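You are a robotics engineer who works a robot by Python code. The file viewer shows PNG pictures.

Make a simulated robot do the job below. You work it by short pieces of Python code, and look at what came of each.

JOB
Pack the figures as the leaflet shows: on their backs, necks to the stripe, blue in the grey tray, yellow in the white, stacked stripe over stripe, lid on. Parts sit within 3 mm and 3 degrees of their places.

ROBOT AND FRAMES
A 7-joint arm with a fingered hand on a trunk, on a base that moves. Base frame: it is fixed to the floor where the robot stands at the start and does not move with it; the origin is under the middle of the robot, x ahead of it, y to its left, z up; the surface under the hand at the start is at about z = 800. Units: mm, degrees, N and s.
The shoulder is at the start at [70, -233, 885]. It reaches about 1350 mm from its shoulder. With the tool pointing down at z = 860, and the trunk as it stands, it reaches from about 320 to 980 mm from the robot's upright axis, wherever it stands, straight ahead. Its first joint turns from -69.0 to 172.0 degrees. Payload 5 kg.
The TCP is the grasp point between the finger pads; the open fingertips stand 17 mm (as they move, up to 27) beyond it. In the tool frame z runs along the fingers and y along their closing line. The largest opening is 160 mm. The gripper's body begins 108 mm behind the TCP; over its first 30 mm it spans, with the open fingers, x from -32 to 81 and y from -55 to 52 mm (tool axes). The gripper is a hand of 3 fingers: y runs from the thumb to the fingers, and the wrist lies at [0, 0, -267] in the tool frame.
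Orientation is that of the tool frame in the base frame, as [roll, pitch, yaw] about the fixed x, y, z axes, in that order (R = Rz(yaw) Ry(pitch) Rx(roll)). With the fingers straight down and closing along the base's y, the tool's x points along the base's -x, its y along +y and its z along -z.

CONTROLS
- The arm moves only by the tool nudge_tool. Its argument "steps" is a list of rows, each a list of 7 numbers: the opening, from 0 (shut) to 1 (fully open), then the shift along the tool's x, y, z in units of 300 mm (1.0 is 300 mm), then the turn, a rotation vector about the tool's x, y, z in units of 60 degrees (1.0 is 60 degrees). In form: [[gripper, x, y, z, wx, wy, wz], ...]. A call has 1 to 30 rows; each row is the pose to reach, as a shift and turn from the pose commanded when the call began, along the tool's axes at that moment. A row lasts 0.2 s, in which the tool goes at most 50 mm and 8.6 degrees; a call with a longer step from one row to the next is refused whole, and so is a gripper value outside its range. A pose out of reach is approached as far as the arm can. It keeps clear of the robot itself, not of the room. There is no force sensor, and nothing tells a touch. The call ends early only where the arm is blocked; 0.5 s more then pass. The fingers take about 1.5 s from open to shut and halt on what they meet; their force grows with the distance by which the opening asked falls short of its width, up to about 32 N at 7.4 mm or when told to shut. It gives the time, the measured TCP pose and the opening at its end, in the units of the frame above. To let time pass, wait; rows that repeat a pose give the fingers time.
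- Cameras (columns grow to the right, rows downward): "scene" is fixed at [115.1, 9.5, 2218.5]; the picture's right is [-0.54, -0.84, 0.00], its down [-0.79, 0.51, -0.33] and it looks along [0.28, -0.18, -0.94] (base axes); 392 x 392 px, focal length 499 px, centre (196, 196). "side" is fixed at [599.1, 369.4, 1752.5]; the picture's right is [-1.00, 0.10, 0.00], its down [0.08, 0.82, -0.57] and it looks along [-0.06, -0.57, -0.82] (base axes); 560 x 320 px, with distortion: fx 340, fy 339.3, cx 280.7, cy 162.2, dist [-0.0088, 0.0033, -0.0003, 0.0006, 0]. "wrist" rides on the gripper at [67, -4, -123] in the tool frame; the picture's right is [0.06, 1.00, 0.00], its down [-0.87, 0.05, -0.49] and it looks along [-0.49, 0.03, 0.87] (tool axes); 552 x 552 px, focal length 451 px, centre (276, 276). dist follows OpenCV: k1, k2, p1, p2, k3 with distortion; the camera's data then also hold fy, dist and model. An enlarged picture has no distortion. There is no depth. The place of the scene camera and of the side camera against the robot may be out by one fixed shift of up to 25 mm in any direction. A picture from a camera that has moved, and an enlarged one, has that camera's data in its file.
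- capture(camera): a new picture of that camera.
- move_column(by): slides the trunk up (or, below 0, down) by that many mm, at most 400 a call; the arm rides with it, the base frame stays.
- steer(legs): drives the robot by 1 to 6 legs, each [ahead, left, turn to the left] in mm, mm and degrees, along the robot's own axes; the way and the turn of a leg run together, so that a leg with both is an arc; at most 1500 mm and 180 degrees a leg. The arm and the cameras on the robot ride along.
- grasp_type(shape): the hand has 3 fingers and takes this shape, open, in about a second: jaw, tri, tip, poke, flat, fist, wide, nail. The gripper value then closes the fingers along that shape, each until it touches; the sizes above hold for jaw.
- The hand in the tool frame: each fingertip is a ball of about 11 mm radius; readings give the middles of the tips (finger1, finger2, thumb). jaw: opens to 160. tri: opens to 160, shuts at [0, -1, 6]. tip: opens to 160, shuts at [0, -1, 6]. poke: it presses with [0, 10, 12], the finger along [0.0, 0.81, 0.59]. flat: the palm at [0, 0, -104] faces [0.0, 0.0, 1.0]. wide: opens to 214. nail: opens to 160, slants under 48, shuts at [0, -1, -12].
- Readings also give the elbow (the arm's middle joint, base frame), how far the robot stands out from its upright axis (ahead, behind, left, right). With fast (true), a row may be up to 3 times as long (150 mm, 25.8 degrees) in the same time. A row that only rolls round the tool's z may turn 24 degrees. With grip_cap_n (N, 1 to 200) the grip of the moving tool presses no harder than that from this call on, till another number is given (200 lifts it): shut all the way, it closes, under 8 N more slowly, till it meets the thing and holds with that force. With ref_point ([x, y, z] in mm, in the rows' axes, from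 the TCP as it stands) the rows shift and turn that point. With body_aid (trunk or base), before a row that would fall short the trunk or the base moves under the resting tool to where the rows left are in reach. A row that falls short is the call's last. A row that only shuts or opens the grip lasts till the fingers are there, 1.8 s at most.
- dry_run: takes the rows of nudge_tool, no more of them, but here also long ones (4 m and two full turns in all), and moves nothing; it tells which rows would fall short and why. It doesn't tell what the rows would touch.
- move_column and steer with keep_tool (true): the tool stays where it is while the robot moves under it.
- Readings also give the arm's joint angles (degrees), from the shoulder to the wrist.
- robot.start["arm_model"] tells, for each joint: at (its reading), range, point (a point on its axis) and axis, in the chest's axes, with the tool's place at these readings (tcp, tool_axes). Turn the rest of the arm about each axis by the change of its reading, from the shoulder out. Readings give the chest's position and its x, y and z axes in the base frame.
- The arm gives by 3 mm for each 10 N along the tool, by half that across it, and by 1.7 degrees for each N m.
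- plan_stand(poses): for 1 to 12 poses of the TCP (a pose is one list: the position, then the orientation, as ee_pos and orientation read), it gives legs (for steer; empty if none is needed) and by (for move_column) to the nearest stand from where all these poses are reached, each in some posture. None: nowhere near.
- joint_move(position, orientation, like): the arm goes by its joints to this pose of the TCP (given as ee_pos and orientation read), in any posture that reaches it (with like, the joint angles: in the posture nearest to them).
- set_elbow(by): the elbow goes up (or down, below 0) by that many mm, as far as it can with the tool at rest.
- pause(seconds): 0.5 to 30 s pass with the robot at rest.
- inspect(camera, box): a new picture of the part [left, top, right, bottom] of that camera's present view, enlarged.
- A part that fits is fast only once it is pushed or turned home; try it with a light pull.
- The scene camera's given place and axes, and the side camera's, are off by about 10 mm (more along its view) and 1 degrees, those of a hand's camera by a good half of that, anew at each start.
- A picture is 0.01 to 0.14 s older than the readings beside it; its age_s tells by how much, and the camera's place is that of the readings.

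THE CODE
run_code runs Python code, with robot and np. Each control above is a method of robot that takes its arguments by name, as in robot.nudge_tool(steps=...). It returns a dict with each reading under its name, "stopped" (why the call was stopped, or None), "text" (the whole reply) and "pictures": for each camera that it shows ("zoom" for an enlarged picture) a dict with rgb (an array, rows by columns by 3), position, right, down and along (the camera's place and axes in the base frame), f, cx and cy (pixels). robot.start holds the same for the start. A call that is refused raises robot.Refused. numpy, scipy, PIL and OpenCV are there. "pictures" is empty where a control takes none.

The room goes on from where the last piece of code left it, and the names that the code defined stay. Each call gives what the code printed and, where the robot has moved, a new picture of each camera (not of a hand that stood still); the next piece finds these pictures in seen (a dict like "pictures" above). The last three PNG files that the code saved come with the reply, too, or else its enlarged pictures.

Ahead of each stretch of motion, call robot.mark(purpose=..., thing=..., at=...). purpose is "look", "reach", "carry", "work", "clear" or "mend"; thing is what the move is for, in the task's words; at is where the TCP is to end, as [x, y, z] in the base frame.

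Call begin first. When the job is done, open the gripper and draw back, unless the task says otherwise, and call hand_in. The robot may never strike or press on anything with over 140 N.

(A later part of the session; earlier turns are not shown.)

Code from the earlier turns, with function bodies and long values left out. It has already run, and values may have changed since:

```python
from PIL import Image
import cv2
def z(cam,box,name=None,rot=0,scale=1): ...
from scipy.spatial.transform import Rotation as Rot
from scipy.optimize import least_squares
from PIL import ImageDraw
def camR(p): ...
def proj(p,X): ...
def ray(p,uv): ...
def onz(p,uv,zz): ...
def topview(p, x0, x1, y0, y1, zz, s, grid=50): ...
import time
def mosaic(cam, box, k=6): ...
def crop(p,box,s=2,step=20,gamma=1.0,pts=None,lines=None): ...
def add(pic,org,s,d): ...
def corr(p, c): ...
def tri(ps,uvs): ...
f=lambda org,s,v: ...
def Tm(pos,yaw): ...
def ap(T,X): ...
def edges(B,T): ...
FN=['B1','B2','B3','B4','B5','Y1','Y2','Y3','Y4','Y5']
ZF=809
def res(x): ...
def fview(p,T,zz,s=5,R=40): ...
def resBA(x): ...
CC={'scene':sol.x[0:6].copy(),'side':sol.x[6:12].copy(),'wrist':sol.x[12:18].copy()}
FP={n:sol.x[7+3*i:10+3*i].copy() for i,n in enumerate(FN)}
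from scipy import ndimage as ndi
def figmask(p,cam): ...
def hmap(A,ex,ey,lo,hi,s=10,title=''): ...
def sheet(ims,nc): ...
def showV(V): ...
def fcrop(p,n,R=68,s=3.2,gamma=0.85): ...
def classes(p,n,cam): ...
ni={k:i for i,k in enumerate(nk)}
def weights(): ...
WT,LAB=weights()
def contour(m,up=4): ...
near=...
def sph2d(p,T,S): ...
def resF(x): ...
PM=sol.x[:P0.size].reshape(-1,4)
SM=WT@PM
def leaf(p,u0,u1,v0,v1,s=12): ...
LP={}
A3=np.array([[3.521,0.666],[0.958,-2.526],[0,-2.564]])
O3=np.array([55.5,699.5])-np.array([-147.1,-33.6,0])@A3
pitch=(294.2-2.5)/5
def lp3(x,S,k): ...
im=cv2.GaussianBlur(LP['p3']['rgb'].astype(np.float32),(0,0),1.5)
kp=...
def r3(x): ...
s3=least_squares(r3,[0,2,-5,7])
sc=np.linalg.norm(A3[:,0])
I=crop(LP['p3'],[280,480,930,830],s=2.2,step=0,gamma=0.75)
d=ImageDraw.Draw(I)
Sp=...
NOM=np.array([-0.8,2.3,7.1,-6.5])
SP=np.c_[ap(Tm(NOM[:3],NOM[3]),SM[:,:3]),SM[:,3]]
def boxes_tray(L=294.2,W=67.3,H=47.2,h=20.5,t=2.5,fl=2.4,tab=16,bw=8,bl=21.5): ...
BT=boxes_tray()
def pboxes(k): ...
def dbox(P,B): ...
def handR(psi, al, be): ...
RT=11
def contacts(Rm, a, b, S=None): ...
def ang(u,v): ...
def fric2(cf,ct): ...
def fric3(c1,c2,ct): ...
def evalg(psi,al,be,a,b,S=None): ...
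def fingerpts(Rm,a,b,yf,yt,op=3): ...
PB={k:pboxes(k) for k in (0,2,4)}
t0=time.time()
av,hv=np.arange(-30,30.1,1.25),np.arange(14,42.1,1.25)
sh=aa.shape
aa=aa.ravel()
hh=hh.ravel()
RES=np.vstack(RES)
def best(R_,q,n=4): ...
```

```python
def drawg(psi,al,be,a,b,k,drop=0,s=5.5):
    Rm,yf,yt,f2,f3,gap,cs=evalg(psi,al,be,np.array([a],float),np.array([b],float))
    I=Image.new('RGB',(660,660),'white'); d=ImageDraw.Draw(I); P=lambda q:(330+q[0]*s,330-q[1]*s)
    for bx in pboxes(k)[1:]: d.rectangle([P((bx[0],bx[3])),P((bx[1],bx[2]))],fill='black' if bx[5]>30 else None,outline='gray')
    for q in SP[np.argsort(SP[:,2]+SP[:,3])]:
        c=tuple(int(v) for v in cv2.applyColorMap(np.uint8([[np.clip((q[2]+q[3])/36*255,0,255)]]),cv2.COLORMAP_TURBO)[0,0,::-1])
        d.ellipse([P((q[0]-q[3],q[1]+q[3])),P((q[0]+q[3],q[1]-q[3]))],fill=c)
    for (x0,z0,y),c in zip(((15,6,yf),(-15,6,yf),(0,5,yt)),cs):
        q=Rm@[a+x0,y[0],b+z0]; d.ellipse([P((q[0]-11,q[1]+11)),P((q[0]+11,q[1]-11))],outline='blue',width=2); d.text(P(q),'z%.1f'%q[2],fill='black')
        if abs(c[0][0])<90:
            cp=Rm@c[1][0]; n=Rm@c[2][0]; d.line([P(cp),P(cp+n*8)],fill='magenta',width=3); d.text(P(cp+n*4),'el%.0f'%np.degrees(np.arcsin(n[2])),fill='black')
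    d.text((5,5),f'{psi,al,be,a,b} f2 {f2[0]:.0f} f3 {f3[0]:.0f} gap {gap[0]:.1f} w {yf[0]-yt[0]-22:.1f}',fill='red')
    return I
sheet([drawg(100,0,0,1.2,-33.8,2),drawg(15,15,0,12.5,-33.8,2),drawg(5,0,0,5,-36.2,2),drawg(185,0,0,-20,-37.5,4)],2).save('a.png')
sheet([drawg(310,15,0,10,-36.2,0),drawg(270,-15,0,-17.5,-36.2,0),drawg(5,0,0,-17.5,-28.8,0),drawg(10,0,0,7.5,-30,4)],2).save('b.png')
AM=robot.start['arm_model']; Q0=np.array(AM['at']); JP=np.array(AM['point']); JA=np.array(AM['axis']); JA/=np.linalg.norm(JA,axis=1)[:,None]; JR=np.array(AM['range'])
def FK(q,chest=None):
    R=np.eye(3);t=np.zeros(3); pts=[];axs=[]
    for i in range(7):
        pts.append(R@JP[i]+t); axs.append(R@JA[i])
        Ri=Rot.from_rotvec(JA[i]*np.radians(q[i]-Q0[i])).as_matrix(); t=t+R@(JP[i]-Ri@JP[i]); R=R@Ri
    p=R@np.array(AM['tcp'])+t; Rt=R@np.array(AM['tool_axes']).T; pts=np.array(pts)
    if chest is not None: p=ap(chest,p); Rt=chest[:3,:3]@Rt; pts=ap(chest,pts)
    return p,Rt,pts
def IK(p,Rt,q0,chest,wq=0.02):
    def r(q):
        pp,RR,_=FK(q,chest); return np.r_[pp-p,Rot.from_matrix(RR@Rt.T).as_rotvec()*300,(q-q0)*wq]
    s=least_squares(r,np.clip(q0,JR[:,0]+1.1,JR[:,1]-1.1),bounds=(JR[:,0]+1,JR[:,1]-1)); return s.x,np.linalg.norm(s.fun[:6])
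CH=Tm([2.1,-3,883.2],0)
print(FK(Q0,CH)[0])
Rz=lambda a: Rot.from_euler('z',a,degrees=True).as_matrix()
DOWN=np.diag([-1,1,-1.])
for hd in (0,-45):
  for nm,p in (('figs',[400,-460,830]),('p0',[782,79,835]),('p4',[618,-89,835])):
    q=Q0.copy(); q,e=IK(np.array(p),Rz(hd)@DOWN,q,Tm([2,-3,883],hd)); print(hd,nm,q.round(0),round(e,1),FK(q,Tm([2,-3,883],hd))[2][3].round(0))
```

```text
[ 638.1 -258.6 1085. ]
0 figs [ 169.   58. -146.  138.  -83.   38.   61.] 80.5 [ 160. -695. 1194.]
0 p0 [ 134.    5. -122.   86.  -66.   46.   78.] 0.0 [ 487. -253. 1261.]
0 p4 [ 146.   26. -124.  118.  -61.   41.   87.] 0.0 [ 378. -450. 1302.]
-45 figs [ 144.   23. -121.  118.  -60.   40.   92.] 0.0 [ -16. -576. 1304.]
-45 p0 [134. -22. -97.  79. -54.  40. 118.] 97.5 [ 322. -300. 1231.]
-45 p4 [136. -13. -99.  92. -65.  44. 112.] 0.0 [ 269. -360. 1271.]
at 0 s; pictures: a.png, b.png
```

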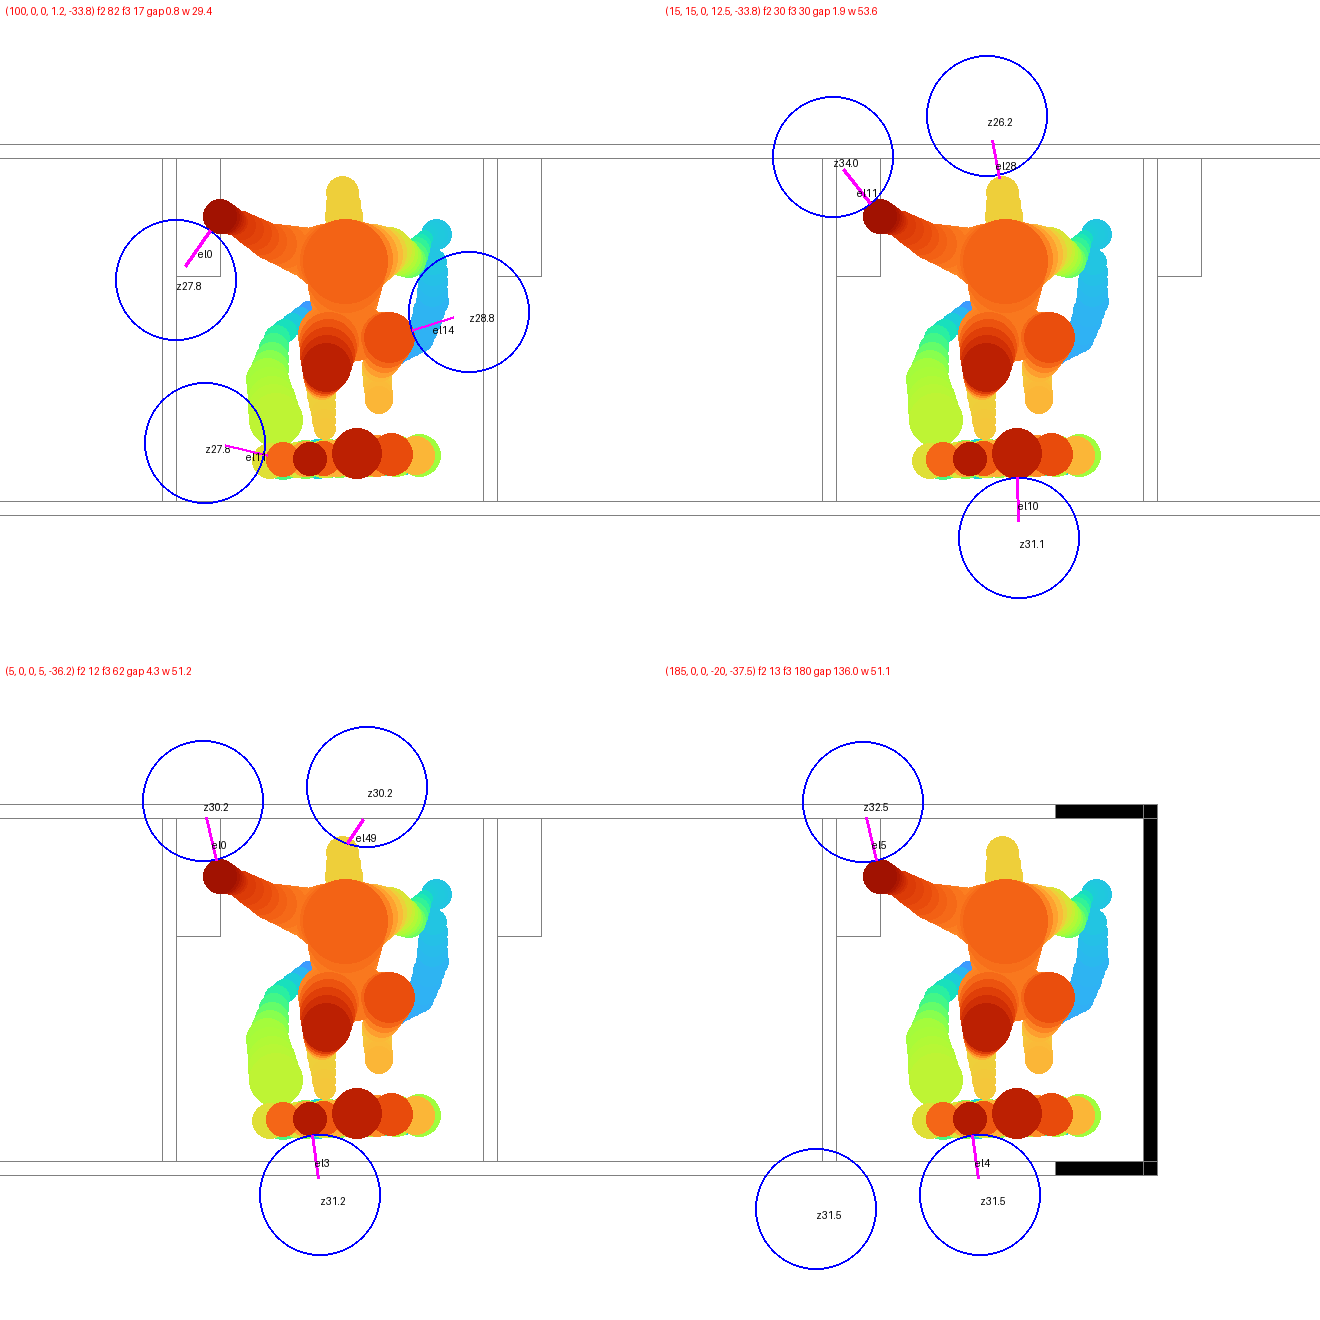

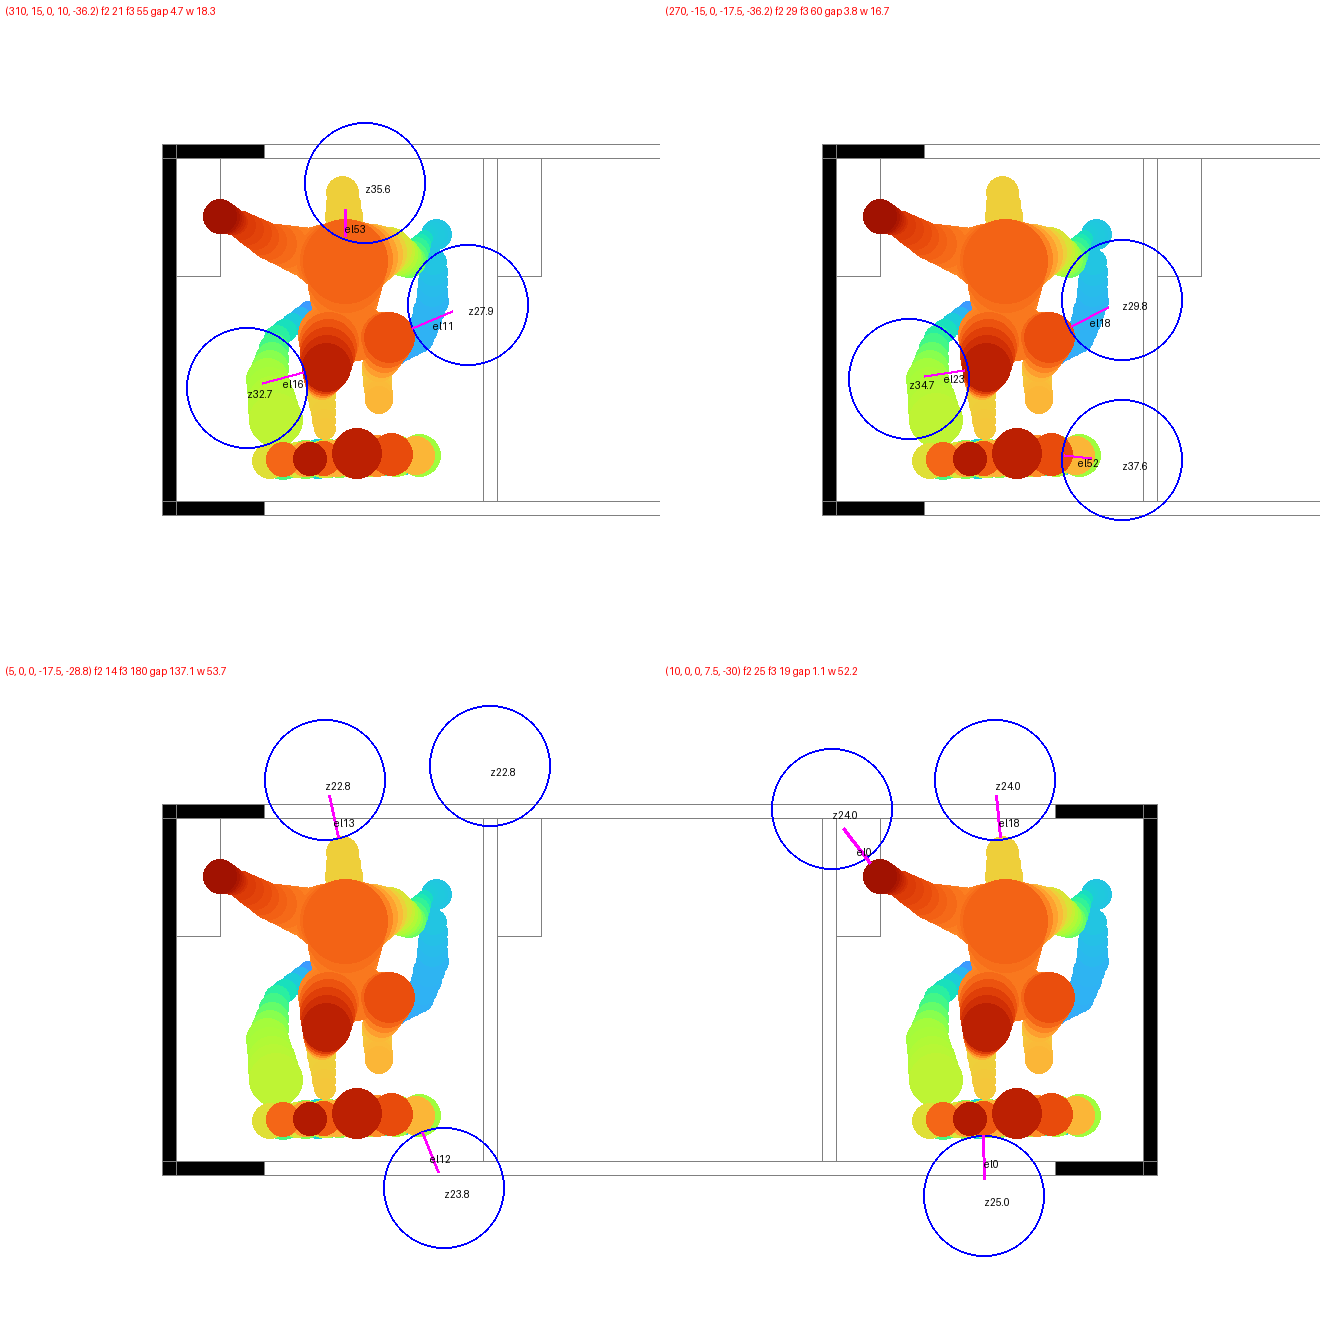

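```python
def pose(p,yaw,al=0,be=0): 
    T=np.eye(4); T[:3,:3]=handR(yaw,al,be); T[:3,3]=p; return T
def ori(T): return Rot.from_matrix(T[:3,:3]).as_euler('xyz',degrees=True)
def Tof(r):
    T=np.eye(4); T[:3,:3]=Rot.from_euler('xyz',r['orientation'],degrees=True).as_matrix(); T[:3,3]=r['ee_pos']; return T
def row(T0,T,gv):
    D=np.linalg.inv(T0)@T
    return [float(gv)]+list(map(float,D[:3,3]/300))+list(map(float,Rot.from_matrix(D[:3,:3]).as_rotvec(degrees=True)/60))
ST=robot.start; T0=Tof(ST)
for nm,p,yw in (('B2',[492,-415,830],-55),('B3',[403,-462,830],-48),('B4',[312,-512,830],-30),('Y5',[255,-447,830],-40),('p0',[782,79,835],55),('p0',[782,79,835],-124),('W',[540,-690,830],-45)):
    r=robot.dry_run(steps=[row(T0,pose(p,yw),1)]); print(nm,r['text'])
r=robot.plan_stand(poses=[list(p)+list(ori(pose(p,yw))) for p,yw in (([492,-415,830],-55),([255,-447,830],-40),([358,-580,830],60),([782,79,835],55),([540,-690,830],-45),([807,-75,825],-45))]); print(r['text'])
def margin(q): return np.min(np.minimum(q-JR[:,0],JR[:,1]-q)[:6])
def IKm(p,Rt,q0,chest):
    mid=JR.mean(1); half=(JR[:,1]-JR[:,0])/2
    def r(q):
        pp,RR,_=FK(q,chest); return np.r_[pp-p,(RR[:,2]-Rt[:,2])*300,((q-mid)/half)[:6]**3*2,(q-q0)*0.002]
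    s=least_squares(r,np.clip(q0,JR[:,0]+1.1,JR[:,1]-1.1),bounds=(JR[:,0]+1,JR[:,1]-1)); 
    pp,RR,pts=FK(s.x,chest); yw=np.degrees(np.arctan2(RR[1,1],RR[0,1]))-90
    return s.x,np.linalg.norm(s.fun[:6]),(yw+s.x[6]+180)%360-180,pts[3]
for hd in (0,-20):
 for dz in (0,150,300,450):
  print('heading',hd,'trunk',dz)
  for nm,p in (('Y5',[255,-447,830]),('B2',[492,-415,830]),('W',[540,-690,820]),('p0',[782,79,835]),('p4',[618,-89,880])):
    q,e,y0,el=IKm(np.array(p),DOWN,Q0,Tm([2,-3,883+dz],hd)); print('  ',nm,q[:6].round(0),round(e,1),'margin',round(margin(q)),'yaw at j7=0',round(y0),el.round(0))
```

```text
B2 every row is in reach
fingertips at the last pose, as now bent (base frame): [[556.0, -350.0, 824.0], [574.0, -374.0, 824.0], [416.0, -467.0, 826.0]]
B3 would fall short: row 1 (row 1: joint 1, 5 at its end (1 is at the shoulder); short by 225.0 mm and 27.0 degrees; another posture of the arm reaches the last pose; with body_aid the robot looks for a place from which the rows are in reach)
fingertips at the last pose, as now bent (base frame): [[459.0, -389.0, 824.0], [479.0, -412.0, 824.0], [334.0, -522.0, 826.0]]
B4 would fall short: row 1 (row 1: joint 1, 5 at its end (1 is at the shoulder); short by 363.0 mm and 22.0 degrees; another posture of the arm reaches the last pose; with body_aid the robot looks for a place from which the rows are in reach)
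fingertips at the last pose, as now bent (base frame): [[343.0, -425.0, 824.0], [369.0, -440.0, 824.0], [266.0, -591.0, 825.0]]
Y5 would fall short: row 1 (row 1: joint 1, 5 at its end (1 is at the shoulder); short by 379.0 mm and 30.0 degrees; the last pose is in reach with the trunk moved by -100.0 mm; with body_aid the robot looks for a place from which the rows are in reach)
fingertips at the last pose, as now bent (base frame): [[301.0, -367.0, 824.0], [324.0, -387.0, 824.0], [195.0, -517.0, 825.0]]
p0 every row is in reach
fingertips at the last pose, as now bent (base frame): [[698.0, 120.0, 829.0], [715.0, 145.0, 829.0], [856.0, 28.0, 831.0]]
p0 would fall short: row 1 (row 1: joint 5, 7 at its end (1 is at the shoulder); short by 76.0 mm and 22.0 degrees; another posture of the arm reaches the last pose; with body_aid the robot looks for a place from which the rows are in reach)
fingertips at the last pose, as now bent (base frame): [[864.0, 43.0, 829.0], [847.0, 18.0, 829.0], [704.0, 132.0, 831.0]]
W would fall short: row 1 (row 1: joint 1, 3, 5 at its end (1 is at the shoulder); short by 357.0 mm and 32.0 degrees; another posture of the arm reaches the last pose; with body_aid the robot looks for a place from which the rows are in reach)
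fingertips at the last pose, as now bent (base frame): [[593.0, -614.0, 824.0], [614.0, -635.0, 824.0], [475.0, -754.0, 826.0]]
legs: []
by: -100.0
heading 0 trunk 0
   Y5 [ 169.   56. -145.  143.  -83.   49.] 154.2 margin 1 yaw at j7=0 65 [ 163. -683. 1210.]
   B2 [ 169.   58. -145.  131.  -83.   37.] 0.5 margin 1 yaw at j7=0 56 [ 159. -697. 1190.]
   W [ 157.   71. -146.  101.  -83.   20.] 159.1 margin 1 yaw at j7=0 24 [ 179. -756. 1061.]
   p0 [ 135.    5. -124.   86.  -64.   46.] 0.0 margin 20 yaw at j7=0 78 [ 482. -250. 1266.]
   p4 [ 146.   27. -120.  115.  -68.   44.] 0.0 margin 16 yaw at j7=0 83 [ 372. -457. 1303.]
heading 0 trunk 150
   Y5 [ 157.   68. -146.  143.  -83.   34.] 150.7 margin 1 yaw at j7=0 63 [ 190. -744. 1238.]
   B2 [ 148.   68. -136.  137.  -83.   20.] 0.0 margin 1 yaw at j7=0 61 [ 216. -744. 1221.]
   W [ 147.   77. -146.  103.  -83.   12.] 96.6 margin 1 yaw at j7=0 22 [ 177. -775. 1143.]
   p0 [ 123.    7. -121.   91.  -63.   32.] 0.0 margin 21 yaw at j7=0 83 [ 550. -272. 1324.]
   p4 [ 133.   29. -119.  122.  -65.   28.] 0.0 margin 19 yaw at j7=0 90 [ 454. -473. 1368.]
heading 0 trunk 300
   Y5 [ 134.   84. -146.  143.  -83.    5.] 113.7 margin 1 yaw at j7=0 56 [ 145. -790. 1216.]
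   B2 [ 119.   73. -124.  136.  -80.    2.] 0.0 margin 4 yaw at j7=0 61 [ 252. -759. 1266.]
   W [ 140.   85. -146.  107.  -83.    3.] 13.8 margin 1 yaw at j7=0 20 [ 140. -790. 1222.]
   p0 [ 110.    8. -120.   91.  -63.   20.] 0.0 margin 21 yaw at j7=0 83 [ 602. -278. 1361.]
   p4 [ 118.   28. -120.  123.  -64.   13.] 0.0 margin 20 yaw at j7=0 91 [ 525. -471. 1413.]
heading 0 trunk 450
   Y5 [-44. 128. -25. 143. -15. -21.] 37.9 margin 1 yaw at j7=0 41 [ 323. -687. 1550.]
   B2 [  91.   72. -113.  130.  -72.  -14.] 0.0 margin 12 yaw at j7=0 55 [ 276. -757. 1324.]
   W [ 71.  85. -90. 103. -73.  -5.] 0.0 margin 11 yaw at j7=0 17 [ 147. -790. 1310.]
   p0 [  96.    8. -118.   86.  -63.    8.] 0.0 margin 21 yaw at j7=0 78 [ 629. -276. 1379.]
   p4 [ 103.   28. -120.  119.  -63.   -1.] 0.0 margin 21 yaw at j7=0 88 [ 572. -467. 1432.]
heading -20 trunk 0
   Y5 [ 169.   59. -132.  143.  -81.   46.] 14.3 margin 1 yaw at j7=0 53 [ -94. -709. 1189.]
   B2 [ 146.   40. -125.  122.  -72.   37.] 0.0 margin 12 yaw at j7=0 54 [ 123. -648. 1250.]
   W [ 145.   45. -143.   96.  -79.   35.] 0.0 margin 4 yaw at j7=0 17 [ 103. -686. 1211.]
   p0 [ 135.  -17. -119.   72.  -62.   54.] 0.0 margin 6 yaw at j7=0 71 [ 415. -191. 1246.]
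   p4 [ 142.    8. -112.  104.  -62.   47.] 0.0 margin 22 yaw at j7=0 78 [ 305. -405. 1319.]
heading -20 trunk 150
   Y5 [ 156.   58. -146.  143.  -69.   29.] 55.4 margin 1 yaw at j7=0 53 [ -27. -731. 1314.]
   B2 [ 131.   43. -123.  127.  -69.   22.] 0.0 margin 15 yaw at j7=0 59 [ 182. -693. 1309.]
   W [ 131.   52. -134.  101.  -76.   22.] 0.0 margin 8 yaw at j7=0 22 [ 118. -743. 1256.]
   p0 [ 122.  -15. -115.   77.  -63.   38.] 0.0 margin 8 yaw at j7=0 74 [ 480. -228. 1305.]
   p4 [ 130.    8. -112.  111.  -60.   32.] 0.0 margin 24 yaw at j7=0 83 [ 384. -432. 1385.]
heading -20 trunk 300
   Y5 [ 133.   60. -146.  143.  -64.    6.] 50.9 margin 1 yaw at j7=0 53 [  52. -770. 1369.]
   B2 [ 115.   43. -123.  127.  -67.    6.] 0.0 margin 17 yaw at j7=0 59 [ 237. -719. 1349.]
   W [ 113.   56. -125.  100.  -72.   10.] 0.0 margin 12 yaw at j7=0 22 [ 137. -772. 1301.]
   p0 [ 108.  -16. -115.   76.  -65.   24.] 0.0 margin 7 yaw at j7=0 73 [ 528. -244. 1338.]
   p4 [ 117.    6. -115.  112.  -60.   17.] 0.0 margin 24 yaw at j7=0 84 [ 454. -442. 1426.]
heading -20 trunk 450
   Y5 [  94.   65. -124.  143.  -69.  -22.] 2.9 margin 1 yaw at j7=0 53 [  64. -800. 1336.]
   B2 [  97.   43. -120.  121.  -66.   -8.] 0.0 margin 18 yaw at j7=0 54 [ 267. -729. 1368.]
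   W [  94.   56. -115.   95.  -68.    0.] 0.0 margin 16 yaw at j7=0 19 [ 156. -779. 1343.]
   p0 [  93.  -16. -114.   70.  -67.   12.] 0.0 margin 7 yaw at j7=0 67 [ 549. -247. 1350.]
   p4 [ 102.    5. -117.  108.  -61.    4.] 0.0 margin 23 yaw at j7=0 81 [ 500. -447. 1440.]
at 0 s; pictures: scene, wrist, side
```

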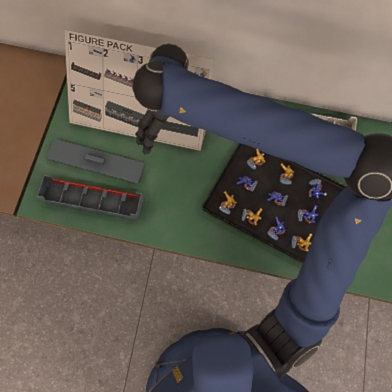

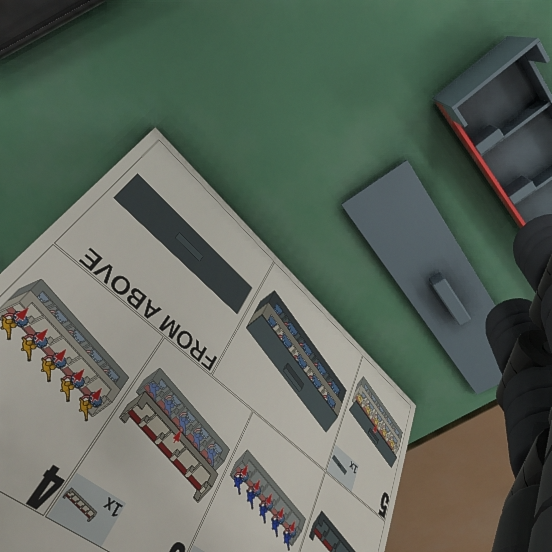

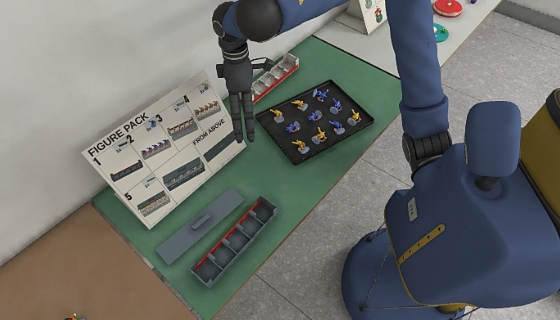

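```python
KK=[np.array([[0,-a[2],a[1]],[a[2],0,-a[0]],[-a[1],a[0],0]]) for a in JA]; K2=[k@k for k in KK]; TCP0=np.array(AM['tcp']); RT0=np.array(AM['tool_axes']).T
def FKb(q):
    # batched, chest frame
    n=len(q); R=np.tile(np.eye(3),(n,1,1)); t=np.zeros((n,3)); P=[];A=[]
    for i in range(7):
        P.append(R@JP[i]+t); A.append(R@JA[i]); th=np.radians(q[:,i]-Q0[i])[:,None,None]
        Ri=np.eye(3)+np.sin(th)*KK[i]+(1-np.cos(th))*K2[i]; t=t+np.einsum('nij,nj->ni',R,JP[i]-Ri@JP[i]); R=R@Ri
    return R@TCP0+t,R@RT0,np.stack(P,1),np.stack(A,1)
mid=JR.mean(1); half=(JR[:,1]-JR[:,0])/2
def IKb(p,zt,q0,it=150):
    q=np.tile(q0,(len(p),1)).astype(float)
    for k in range(it):
        pp,RR,P,A=FKb(q); e=np.c_[p-pp,np.cross(RR[:,:,2],zt)*300]
        Aw=A-(A*RR[:,None,:,2]).sum(-1,keepdims=True)*RR[:,None,:,2]
        J=np.concatenate([np.cross(A,pp[:,None]-P),Aw*300],-1).transpose(0,2,1)[:,:,:6]*np.pi/180
        Jp=J.transpose(0,2,1)@np.linalg.inv(J@J.transpose(0,2,1)+0.05*np.eye(6))
        m=np.minimum(q-JR[:,0],JR[:,1]-q)[:,:6]; gq=-np.sign(q-mid)[:,:6]*np.exp(-m/10)*(6 if k<it-15 else 0)
        dq=np.einsum('nij,nj->ni',Jp,e-np.einsum('nij,nj->ni',J,gq))+gq
        dq*=np.minimum(1,4/np.abs(dq).max(1,keepdims=True).clip(1e-9)); q[:,:6]=np.clip(q[:,:6]+dq,JR[:6,0],JR[:6,1])
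    pp,RR,P,A=FKb(q); err=np.linalg.norm(np.c_[p-pp,np.cross(RR[:,:,2],zt)*300],axis=1)
    return q,err,np.minimum(q-JR[:,0],JR[:,1]-q)[:,:6].min(1),P,RR
TGT=dict(Y5=[255,-447,830],B1=[358,-580,830],Y1=[540,-489,830],B4h=[312,-512,930],W=[540,-690,820],Wh=[540,-690,950],p0=[782,79,835],p0h=[782,79,960],p4=[618,-89,880],lid=[807,-75,825])
TP=np.array(list(TGT.values()),float); el=np.array([.7071,.7071]); ed=np.array([.7071,-.7071])
cand=[(s,d,h,dz) for s in (-100,0,100,200,300) for d in (0,-80,-160) for h in (0,-15,-30,-45) for dz in (-100,0,100,200,300,400)]
pts=np.vstack([ap(np.linalg.inv(Tm([*(el*s+ed*d),883+dz],h)),TP) for s,d,h,dz in cand])
t0=time.time(); q,err,mg,P,RR=IKb(pts,np.array([0,0,-1.]),Q0); print(time.time()-t0)
sc_=np.where(err<1,mg,-err/10).reshape(len(cand),-1)
for i in np.argsort(-sc_.min(1))[:25]: print(cand[i],sc_[i].round(0))
```

```text
6.89977240562439
(300, -160, -45, 400) [16. 18. 20. 14. 16. 12. 11. 12. 26. 17.]
(300, -80, -45, 400) [14. 17. 20. 12. 19. 15. 11. 12. 26. 19.]
(300, 0, -45, 400) [11. 16. 20.  9. 19. 15.  9. 11. 18. 19.]
(300, -80, -45, 300) [ 9. 13. 18.  8. 16. 11. 11. 13. 24. 19.]
(200, -160, -30, 400) [11. 15. 19.  8. 17. 12. 18. 18. 24. 23.]
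(300, -160, -45, 300) [12. 15. 18. 10. 13.  8. 11. 12. 26. 17.]
(100, -160, -30, 300) [11. 13. 18.  9. 15. 10.  8.  7. 26. 15.]
(100, -80, -30, 400) [11. 16. 20. 11. 19. 14.  7.  8. 26. 17.]
(100, -160, -30, 400) [15. 17. 20. 12. 18. 14.  7.  8. 25. 15.]
(100, -80, -30, 300) [ 7. 12. 18.  7. 15. 11.  8.  8. 27. 17.]
(0, -160, -15, 400) [11. 13. 18.  6. 17. 11. 15. 15. 24. 20.]
(100, -160, -30, 200) [ 8.  9. 16.  6. 11.  6.  8.  6. 26. 15.]
(300, 0, -45, 300) [ 6. 11. 18.  5. 16. 12. 10. 12. 15. 20.]
(300, -80, -45, 200) [ 5. 10. 16.  5. 12.  8. 13. 14. 25. 20.]
(200, -80, -30, 400) [ 9. 13. 18.  5. 18. 12. 17. 17. 25. 24.]
(0, -80, -15, 400) [ 5. 12. 18.  5. 17. 11. 14. 15. 25. 22.]
(300, -160, -15, 400) [17.  6. 12. 10. 14.  5. 23. 23. 18. 21.]
(100, -80, -30, 200) [ 6.  8. 16.  5. 12.  8.  8.  8. 28. 17.]
(200, 0, -45, 100) [ 6. 10. 18.  6. 13.  9.  4.  6. 27. 12.]
(200, -80, -15, 400) [ 9.  6. 13.  6. 13.  4. 25. 25. 18. 23.]
(200, -80, -45, 100) [ 9. 11. 17.  8. 11.  5.  4.  4. 27. 10.]
(300, -80, 0, 400) [14. 27. 14. 15. 12. 11. 21. 20.  4. 18.]
(200, -160, -30, 300) [ 5. 10. 16.  3. 14.  8. 18. 18. 25. 23.]
(300, -160, -30, 400) [ 7. 13. 17.  3. 17. 11. 25. 25. 23. 23.]
(200, -80, -45, 200) [11. 13. 19. 10. 14. 10.  3.  4. 25. 10.]
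at 0 s; pictures: none, as the robot has not moved
```

```python
cand=[(s,d,h,dz) for s in (200,250,300,350,400) for d in (-40,-80,-120,-160,-200) for h in (-30,-35,-40,-45,-50) for dz in (400,)]
pts=np.vstack([ap(np.linalg.inv(Tm([*(el*s+ed*d),883+dz],h)),TP) for s,d,h,dz in cand])
q,err,mg,P,RR=IKb(pts,np.array([0,0,-1.]),Q0)
sc_=np.where(err<1,mg,-err/10).reshape(len(cand),-1); print(list(TGT))
for i in np.argsort(-sc_.min(1))[:12]: print(cand[i],sc_[i].round(0))
i=cand.index((300,-120,-40,400)); s,d,h,dz=cand[i]; Cc=Tm([*(el*s+ed*d),883+dz],h); print(Cc[:3,3])
for j,k in enumerate(TGT):
    m=i*len(TP)+j; yw=np.degrees(np.arctan2(RR[m,1,1],RR[m,0,1]))-90+h
    E=ap(Cc,P[m,3]); print(k,q[m,:6].round(0),'y0',round((yw+q[m,6]+180)%360-180),'elbow',E.round(0),'d',round(E[:2]@ed),'wrist',ap(Cc,P[m,4]).round(0))
z('scene',[100,250,392,392],'a.png',scale=2)
```

```text
['Y5', 'B1', 'Y1', 'B4h', 'W', 'Wh', 'p0', 'p0h', 'p4', 'lid']
(400, -80, -50, 400) [14. 17. 20. 12. 18. 14. 15. 16. 23. 23.]
(400, -120, -50, 400) [15. 18. 20. 13. 16. 12. 15. 16. 25. 22.]
(200, -200, -35, 400) [15. 17. 20. 12. 17. 12. 12. 12. 25. 18.]
(350, -120, -45, 400) [14. 17. 20. 12. 17. 13. 15. 16. 25. 23.]
(250, -160, -40, 400) [15. 17. 20. 13. 17. 13. 11. 12. 25. 18.]
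(250, -120, -40, 400) [14. 17. 20. 12. 18. 14. 11. 12. 26. 19.]
(200, -160, -35, 400) [14. 17. 20. 11. 18. 13. 12. 12. 25. 19.]
(300, -160, -40, 400) [14. 17. 20. 11. 17. 12. 16. 17. 25. 23.]
(350, -160, -45, 400) [15. 17. 20. 13. 16. 11. 15. 16. 25. 22.]
(300, -120, -45, 400) [15. 18. 20. 13. 18. 14. 11. 12. 26. 18.]
(250, -200, -40, 400) [16. 18. 20. 13. 16. 11. 11. 12. 25. 17.]
(300, -160, -45, 400) [16. 18. 20. 14. 16. 12. 11. 12. 26. 17.]
[ 127.28  296.98 1283.  ]
Y5 [ 107.   71. -124.  118.  -71.   -3.] y0 5 elbow [-148. -455. 1328.] d 217 wrist [ 255. -453. 1191.]
B1 [ 104.   59. -124.   94.  -68.    6.] y0 -5 elbow [ -27. -479. 1346.] d 320 wrist [ 359. -570. 1190.]
Y1 [ 103.   41. -124.   90.  -64.   10.] y0 9 elbow [ 149. -467. 1364.] d 436 wrist [ 537. -473. 1190.]
B4h [ 120.   64. -130.  109.  -74.    8.] y0 2 elbow [ -98. -458. 1400.] d 255 wrist [ 312. -499. 1290.]
W [  97.   35. -125.   57.  -66.   21.] y0 -16 elbow [ 202. -458. 1320.] d 467 wrist [ 549. -657. 1175.]
Wh [ 108.   35. -130.   60.  -71.   27.] y0 -15 elbow [ 191. -448. 1407.] d 452 wrist [ 551. -648. 1301.]
p0 [ 103.   -7. -117.   93.  -61.   11.] y0 60 elbow [ 513. -193. 1389.] d 500 wrist [ 766.   88. 1194.]
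p0h [ 115.   -6. -116.   96.  -59.   22.] y0 63 elbow [ 483. -176. 1504.] d 466 wrist [ 751.   95. 1314.]
p4 [ 110.   16. -121.  116.  -59.    7.] y0 57 elbow [ 355. -350. 1454.] d 499 wrist [ 609.  -83. 1240.]
lid [ 101.    1. -120.   86.  -60.   14.] y0 45 elbow [ 471. -261. 1378.] d 517 wrist [ 791.  -59. 1183.]
at 0 s; pictures: a.png
```

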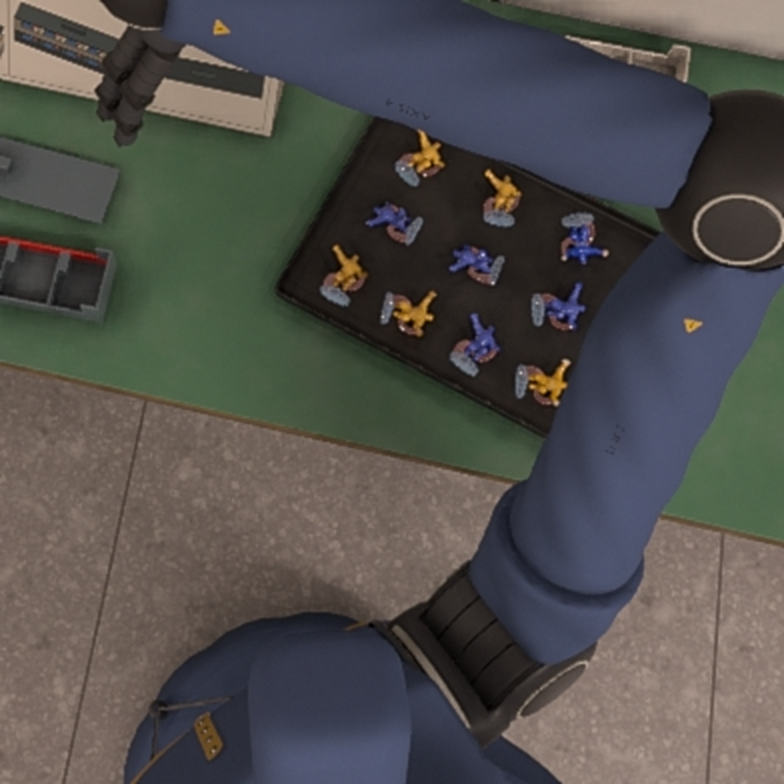

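```python
robot.mark(purpose='reach',thing='blue figure',at=[425,-335,1080])
r=robot.steer(legs=[[5,312,-41]]); print(r['text'])
if not r['stopped']:
    r=robot.move_column(by=400,keep_tool=True); print(r['text'])
ST=r
```

```text
t: 2.4
ee_pos: [418.4, -338.1, 1079.2]
orientation: [179.7, -0.1, 138.5]
width: 159.8
shape: jaw
fingertips: [[15.4, 90.1, 6.4], [-15.2, 89.6, 5.5], [-0.2, -91.7, 5.0]]
joint angles: [165.2, 24.0, -142.0, 95.9, -83.7, 61.9, 42.6]
elbow: [-5.5, -200.9, 1381.7]
trunk travel left (down, up): [-275.0, 665.0]
robot x, y, heading: [116.2, 280.4, -41.5]
stands out: [706.0, 280.0, 280.0, 544.0]
chest position: [114.4, 279.6, 884.0]
chest axes: [[0.7487, -0.6629, -0.0032], [0.6629, 0.7487, 0.0038], [-0.0001, -0.005, 1.0]]
t: 8.9
ee_pos: [419.2, -338.8, 1079.6]
orientation: [179.8, -0.1, 138.5]
width: 159.8
shape: jaw
fingertips: [[15.4, 90.1, 6.4], [-15.2, 89.6, 5.5], [-0.2, -91.7, 5.0]]
joint angles: [140.4, 38.9, -138.4, 122.7, -60.0, 24.7, 74.0]
elbow: [23.8, -391.4, 1614.5]
trunk travel left (down, up): [-675.0, 265.0]
robot x, y, heading: [115.9, 280.0, -41.5]
stands out: [701.0, 280.0, 280.0, 671.0]
chest position: [113.1, 276.8, 1282.2]
chest axes: [[0.7493, -0.6622, -0.0037], [0.6622, 0.7493, 0.0041], [0.0001, -0.0055, 1.0]]
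at 9 s; pictures: scene, wrist, side
```

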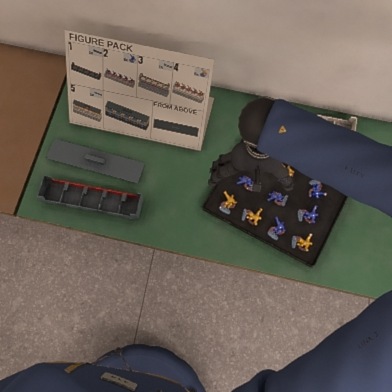

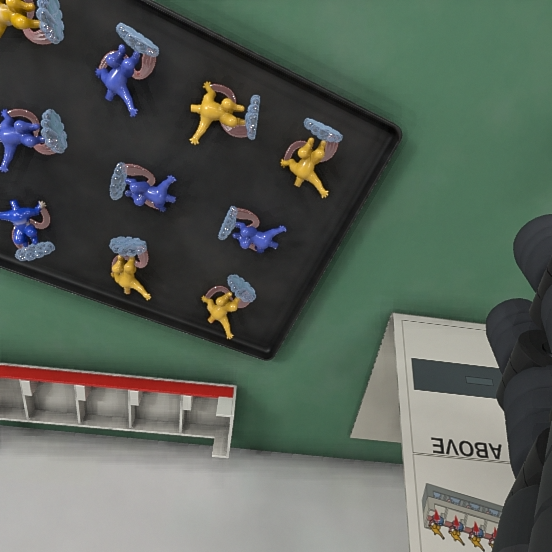

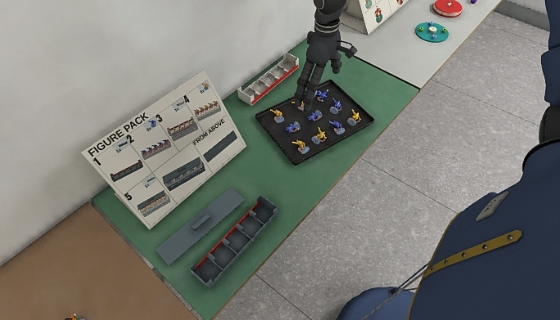

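```python
MW2=mosaic('wrist',[0,0,440,480],k=5); T_W2=Tof(ST); T_W1=Tof(robot.start)
MD2=mosaic('side',[225,0,375,120])
c2=corr(MW2,CC['wrist'])
pts=[]
for n in FN: pts+=list(proj(c2,ap(Tm([*FP[n][:2],ZF],FP[n][2]),PM[[ni['nt'],ni['lh'],ni['sh']],:3])))
crop(c2,[0,0,1800,1800],s=0.8,step=100,pts=pts).save('a.png')
crop(c2,[0,1750,1300,2400],s=1.1,step=100).save('b.png')
crop(MD2,[0,0,900,720],s=1.5,step=50,gamma=0.8).save('c.png')
```

```text
at 9 s; pictures: a.png, b.png, c.png
```

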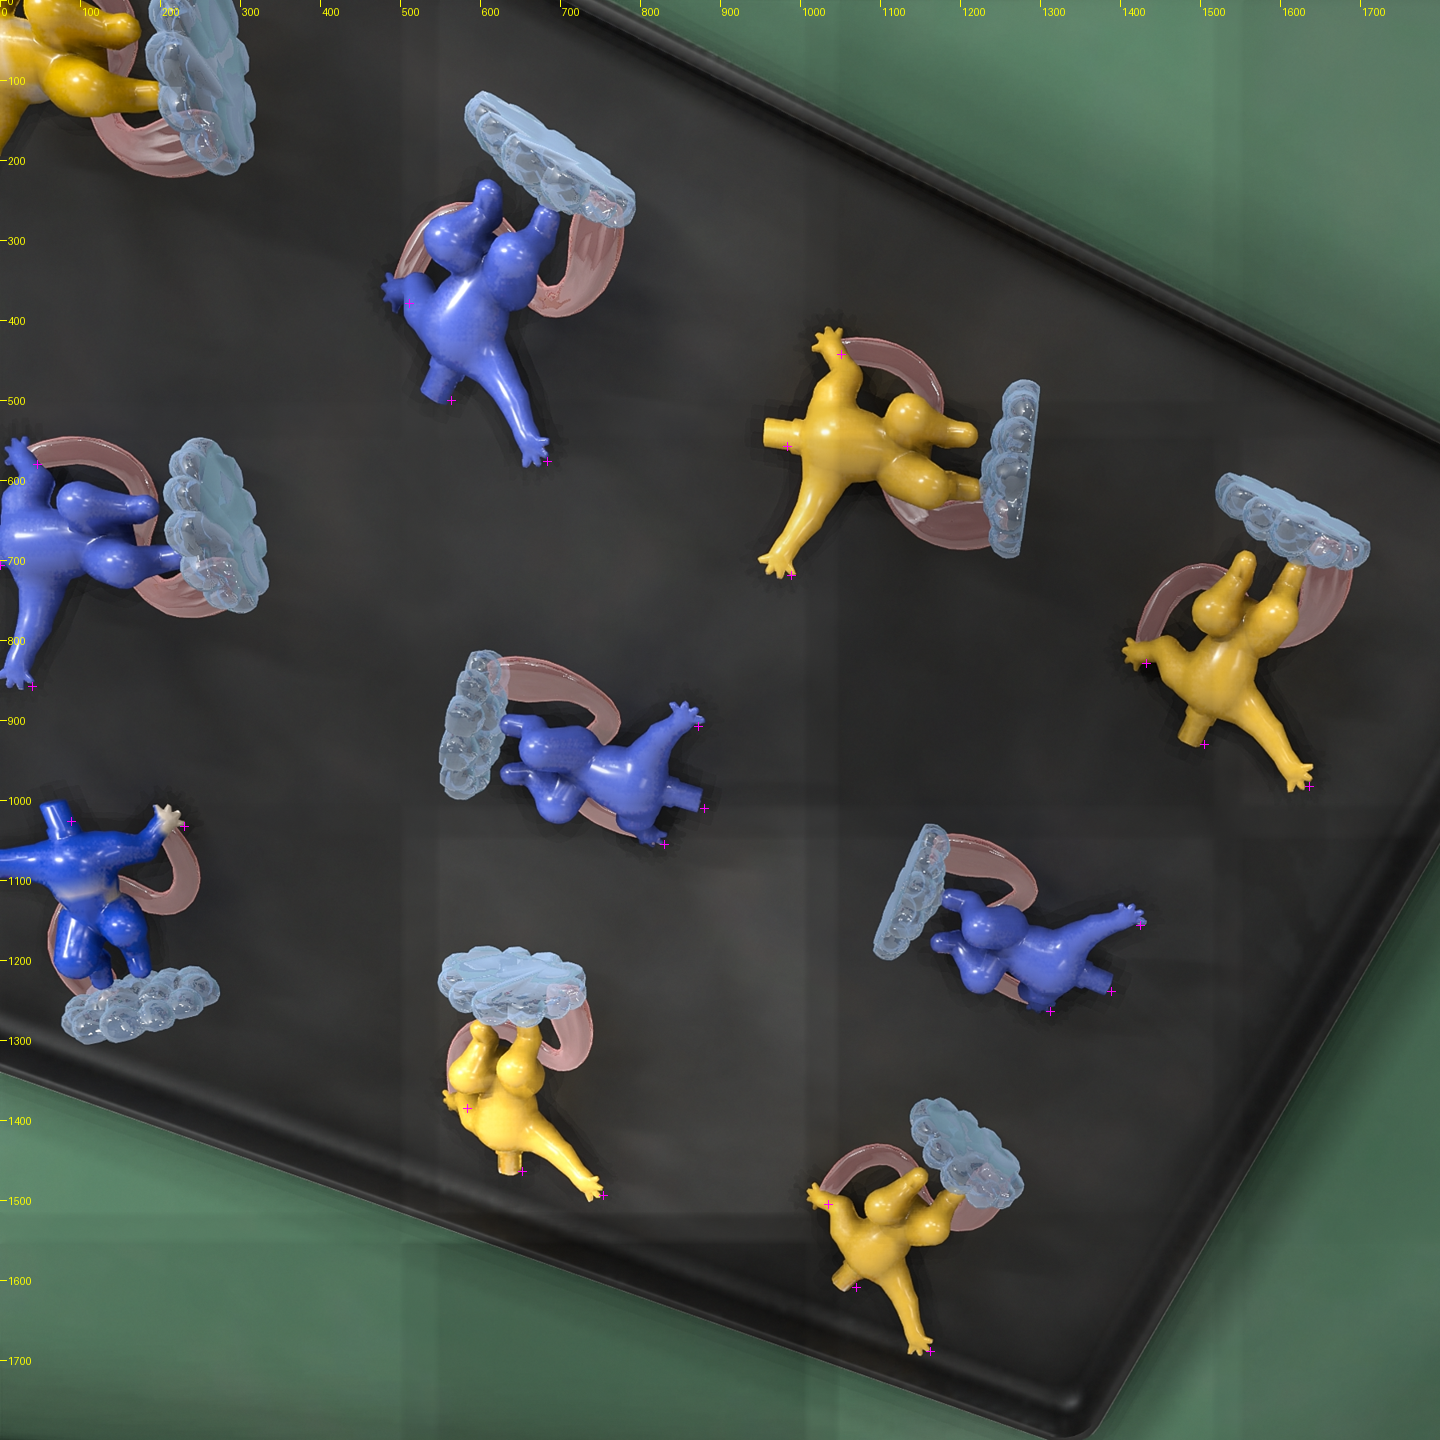

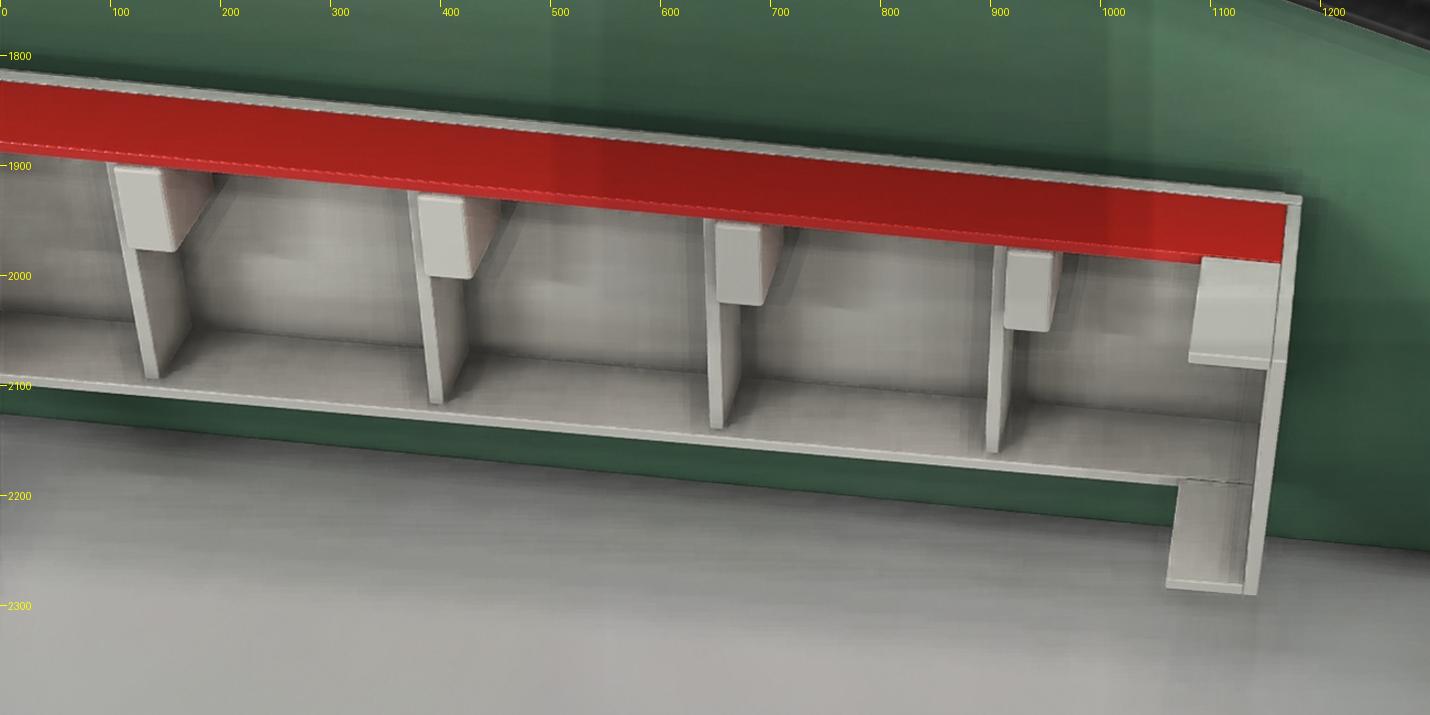

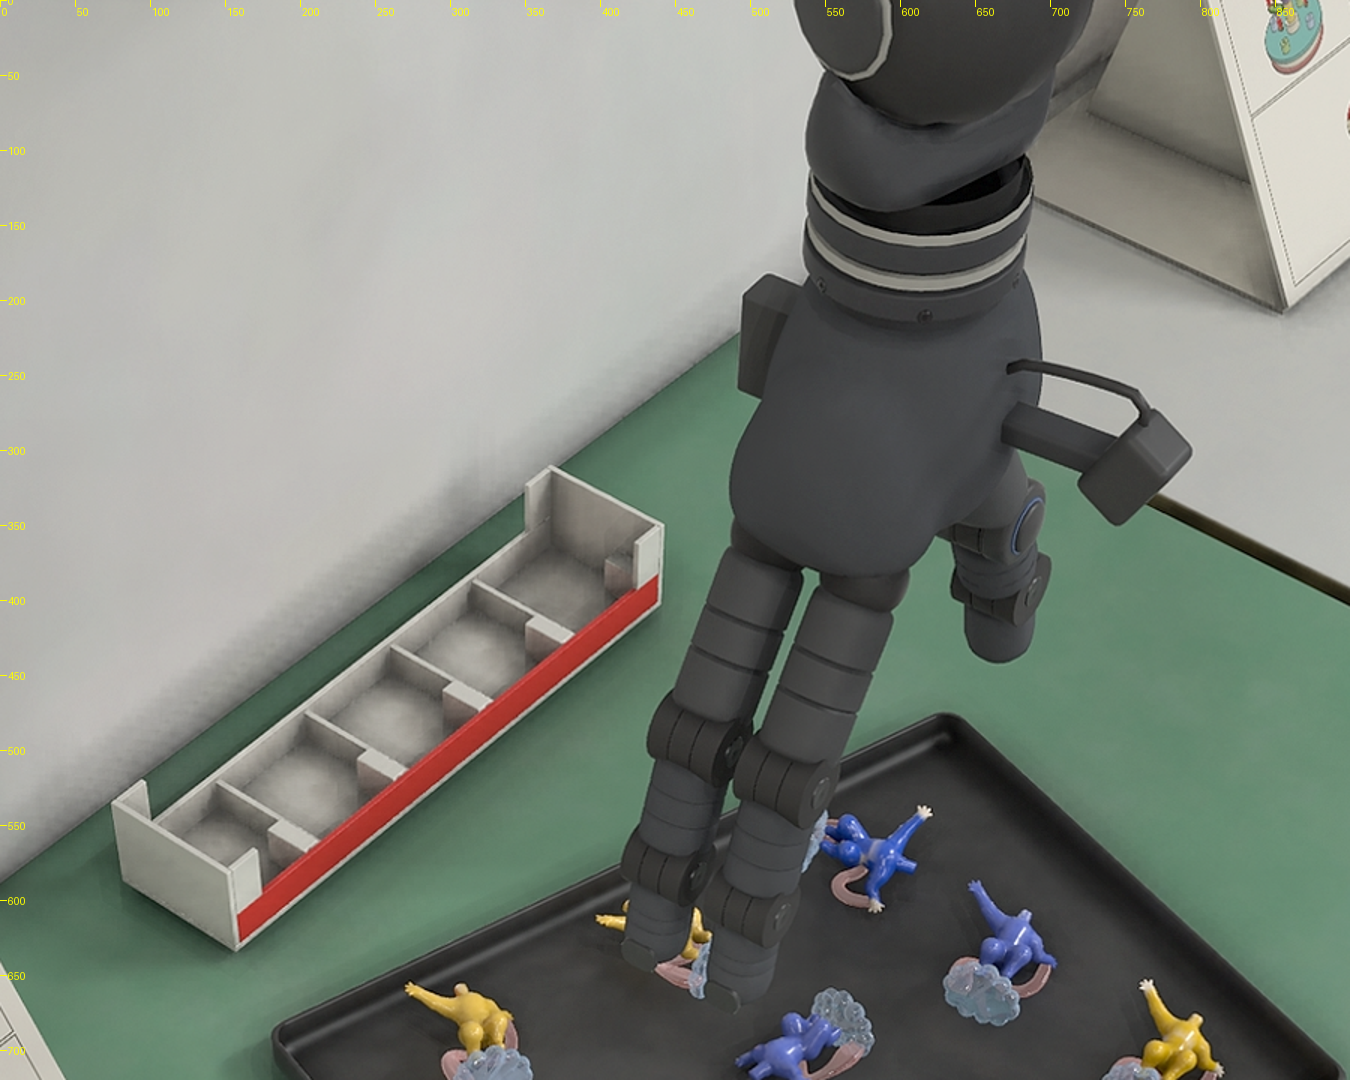

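```python
def seg(im,col):
    im=im.astype(np.float32); r,gg,b=im[...,0],im[...,1],im[...,2]; mx=im.max(2)+1
    if col=='B': return ((b-gg)/mx>0.27)&((b-r)/mx>0.27)&(b>45)
    return ((gg-b)/mx>0.3)&((r-b)/mx>0.42)&(r>55)&(gg>0.55*r)&(r>gg)
def view_for(p,T,n,ds=2,R=36):
    c=proj(p,ap(T,[0,-2,12])); Rr=R*p['f']/np.linalg.norm(ap(T,[0,0,12])-p['position'])*1.1
    l,t=max(int(c[0]-Rr),0),max(int(c[1]-Rr),0); r_,b_=min(int(c[0]+Rr),p['rgb'].shape[1]),min(int(c[1]+Rr),p['rgb'].shape[0])
    r_=l+(r_-l)//ds*ds; b_=t+(b_-t)//ds*ds
    im=cv2.resize(p['rgb'][t:b_,l:r_],None,fx=1/ds,fy=1/ds,interpolation=cv2.INTER_AREA)
    q=dict(p); q['rgb']=im; q['f']=p['f']/ds; q['cx']=(p['cx']-l)/ds; q['cy']=(p['cy']-t)/ds
    return q
VW2=[];ims=[]
for n in ('B2','B3','B5','Y1','Y2','Y3','Y4'):
    q=view_for(c2,Tm([*FP[n][:2],ZF],FP[n][2]),n); im=cv2.GaussianBlur(q['rgb'].astype(np.float32),(0,0),0.5)
    r,gg,b=im[...,0],im[...,1],im[...,2]
    body=ndi.binary_fill_holes(seg(im,n[0])); fg=(im.max(2)>92)|body|((r-gg>18)&(r>65))
    lab,nl=ndi.label(fg); fg=lab==np.bincount(lab[body]).argmax()
    hl,nh=ndi.label(~fg); cnt=np.bincount(hl.ravel()); fg|=cnt[hl]<25
    rib=(r-gg>14)&(abs(gg-b)<18)&fg&~body; cloud=fg&~body&~rib
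    C=contour(fg)[::2]; Cb=contour(body)[::2]
    rb=ndi.binary_opening(rib,iterations=2); cb=ndi.binary_opening(cloud,iterations=3)
    Cb=Cb[near(rb,Cb,2.5)]
    dt=ndi.distance_transform_edt(fg)-ndi.distance_transform_edt(~fg); dt=dt-0.5*np.sign(dt)
    VW2.append(dict(p=q,n=n,o=np.zeros(2),C=C,Cb=Cb,dt=dt,im=im,w=True))
    v=np.zeros(im.shape,np.uint8); v[cloud]=(0,200,200); v[rib]=(220,80,80); v[body]=(240,220,0); ims.append(Image.fromarray(v).resize((330,330)))
sheet(ims,4).save('a.png')
def resV(v,p,q,S):
    uv,rr=sph2d(p,Tm([q[0],q[1],ZF],q[2]),S); uv=uv-v['o']; b=LAB==0
    r=[(np.hypot(v['C'][:,None,0]-uv[:,0],v['C'][:,None,1]-uv[:,1])-rr).min(1)-0.3]
    if len(v['Cb']): r.append((np.hypot(v['Cb'][:,None,0]-uv[b,0],v['Cb'][:,None,1]-uv[b,1])-rr[b]).min(1))
    r.append(np.maximum(rr+0.3-ndi.map_coordinates(v['dt'],[uv[:,1]-.5,uv[:,0]-.5],order=1,mode='nearest'),0))
    return np.concatenate(r)
s1=least_squares(lambda x: np.concatenate([resV(v,corr(v['p'],x),FP[v['n']],SM) for v in VW2]),np.array([0,0,0,0.3,-0.4,0.]),loss='soft_l1'); print(s1.x,np.std(s1.fun))
```

```text
[ 0.24  0.98  0.84 -0.17  0.32  0.04] 1.1404970184243617
at 9 s; pictures: a.png
```

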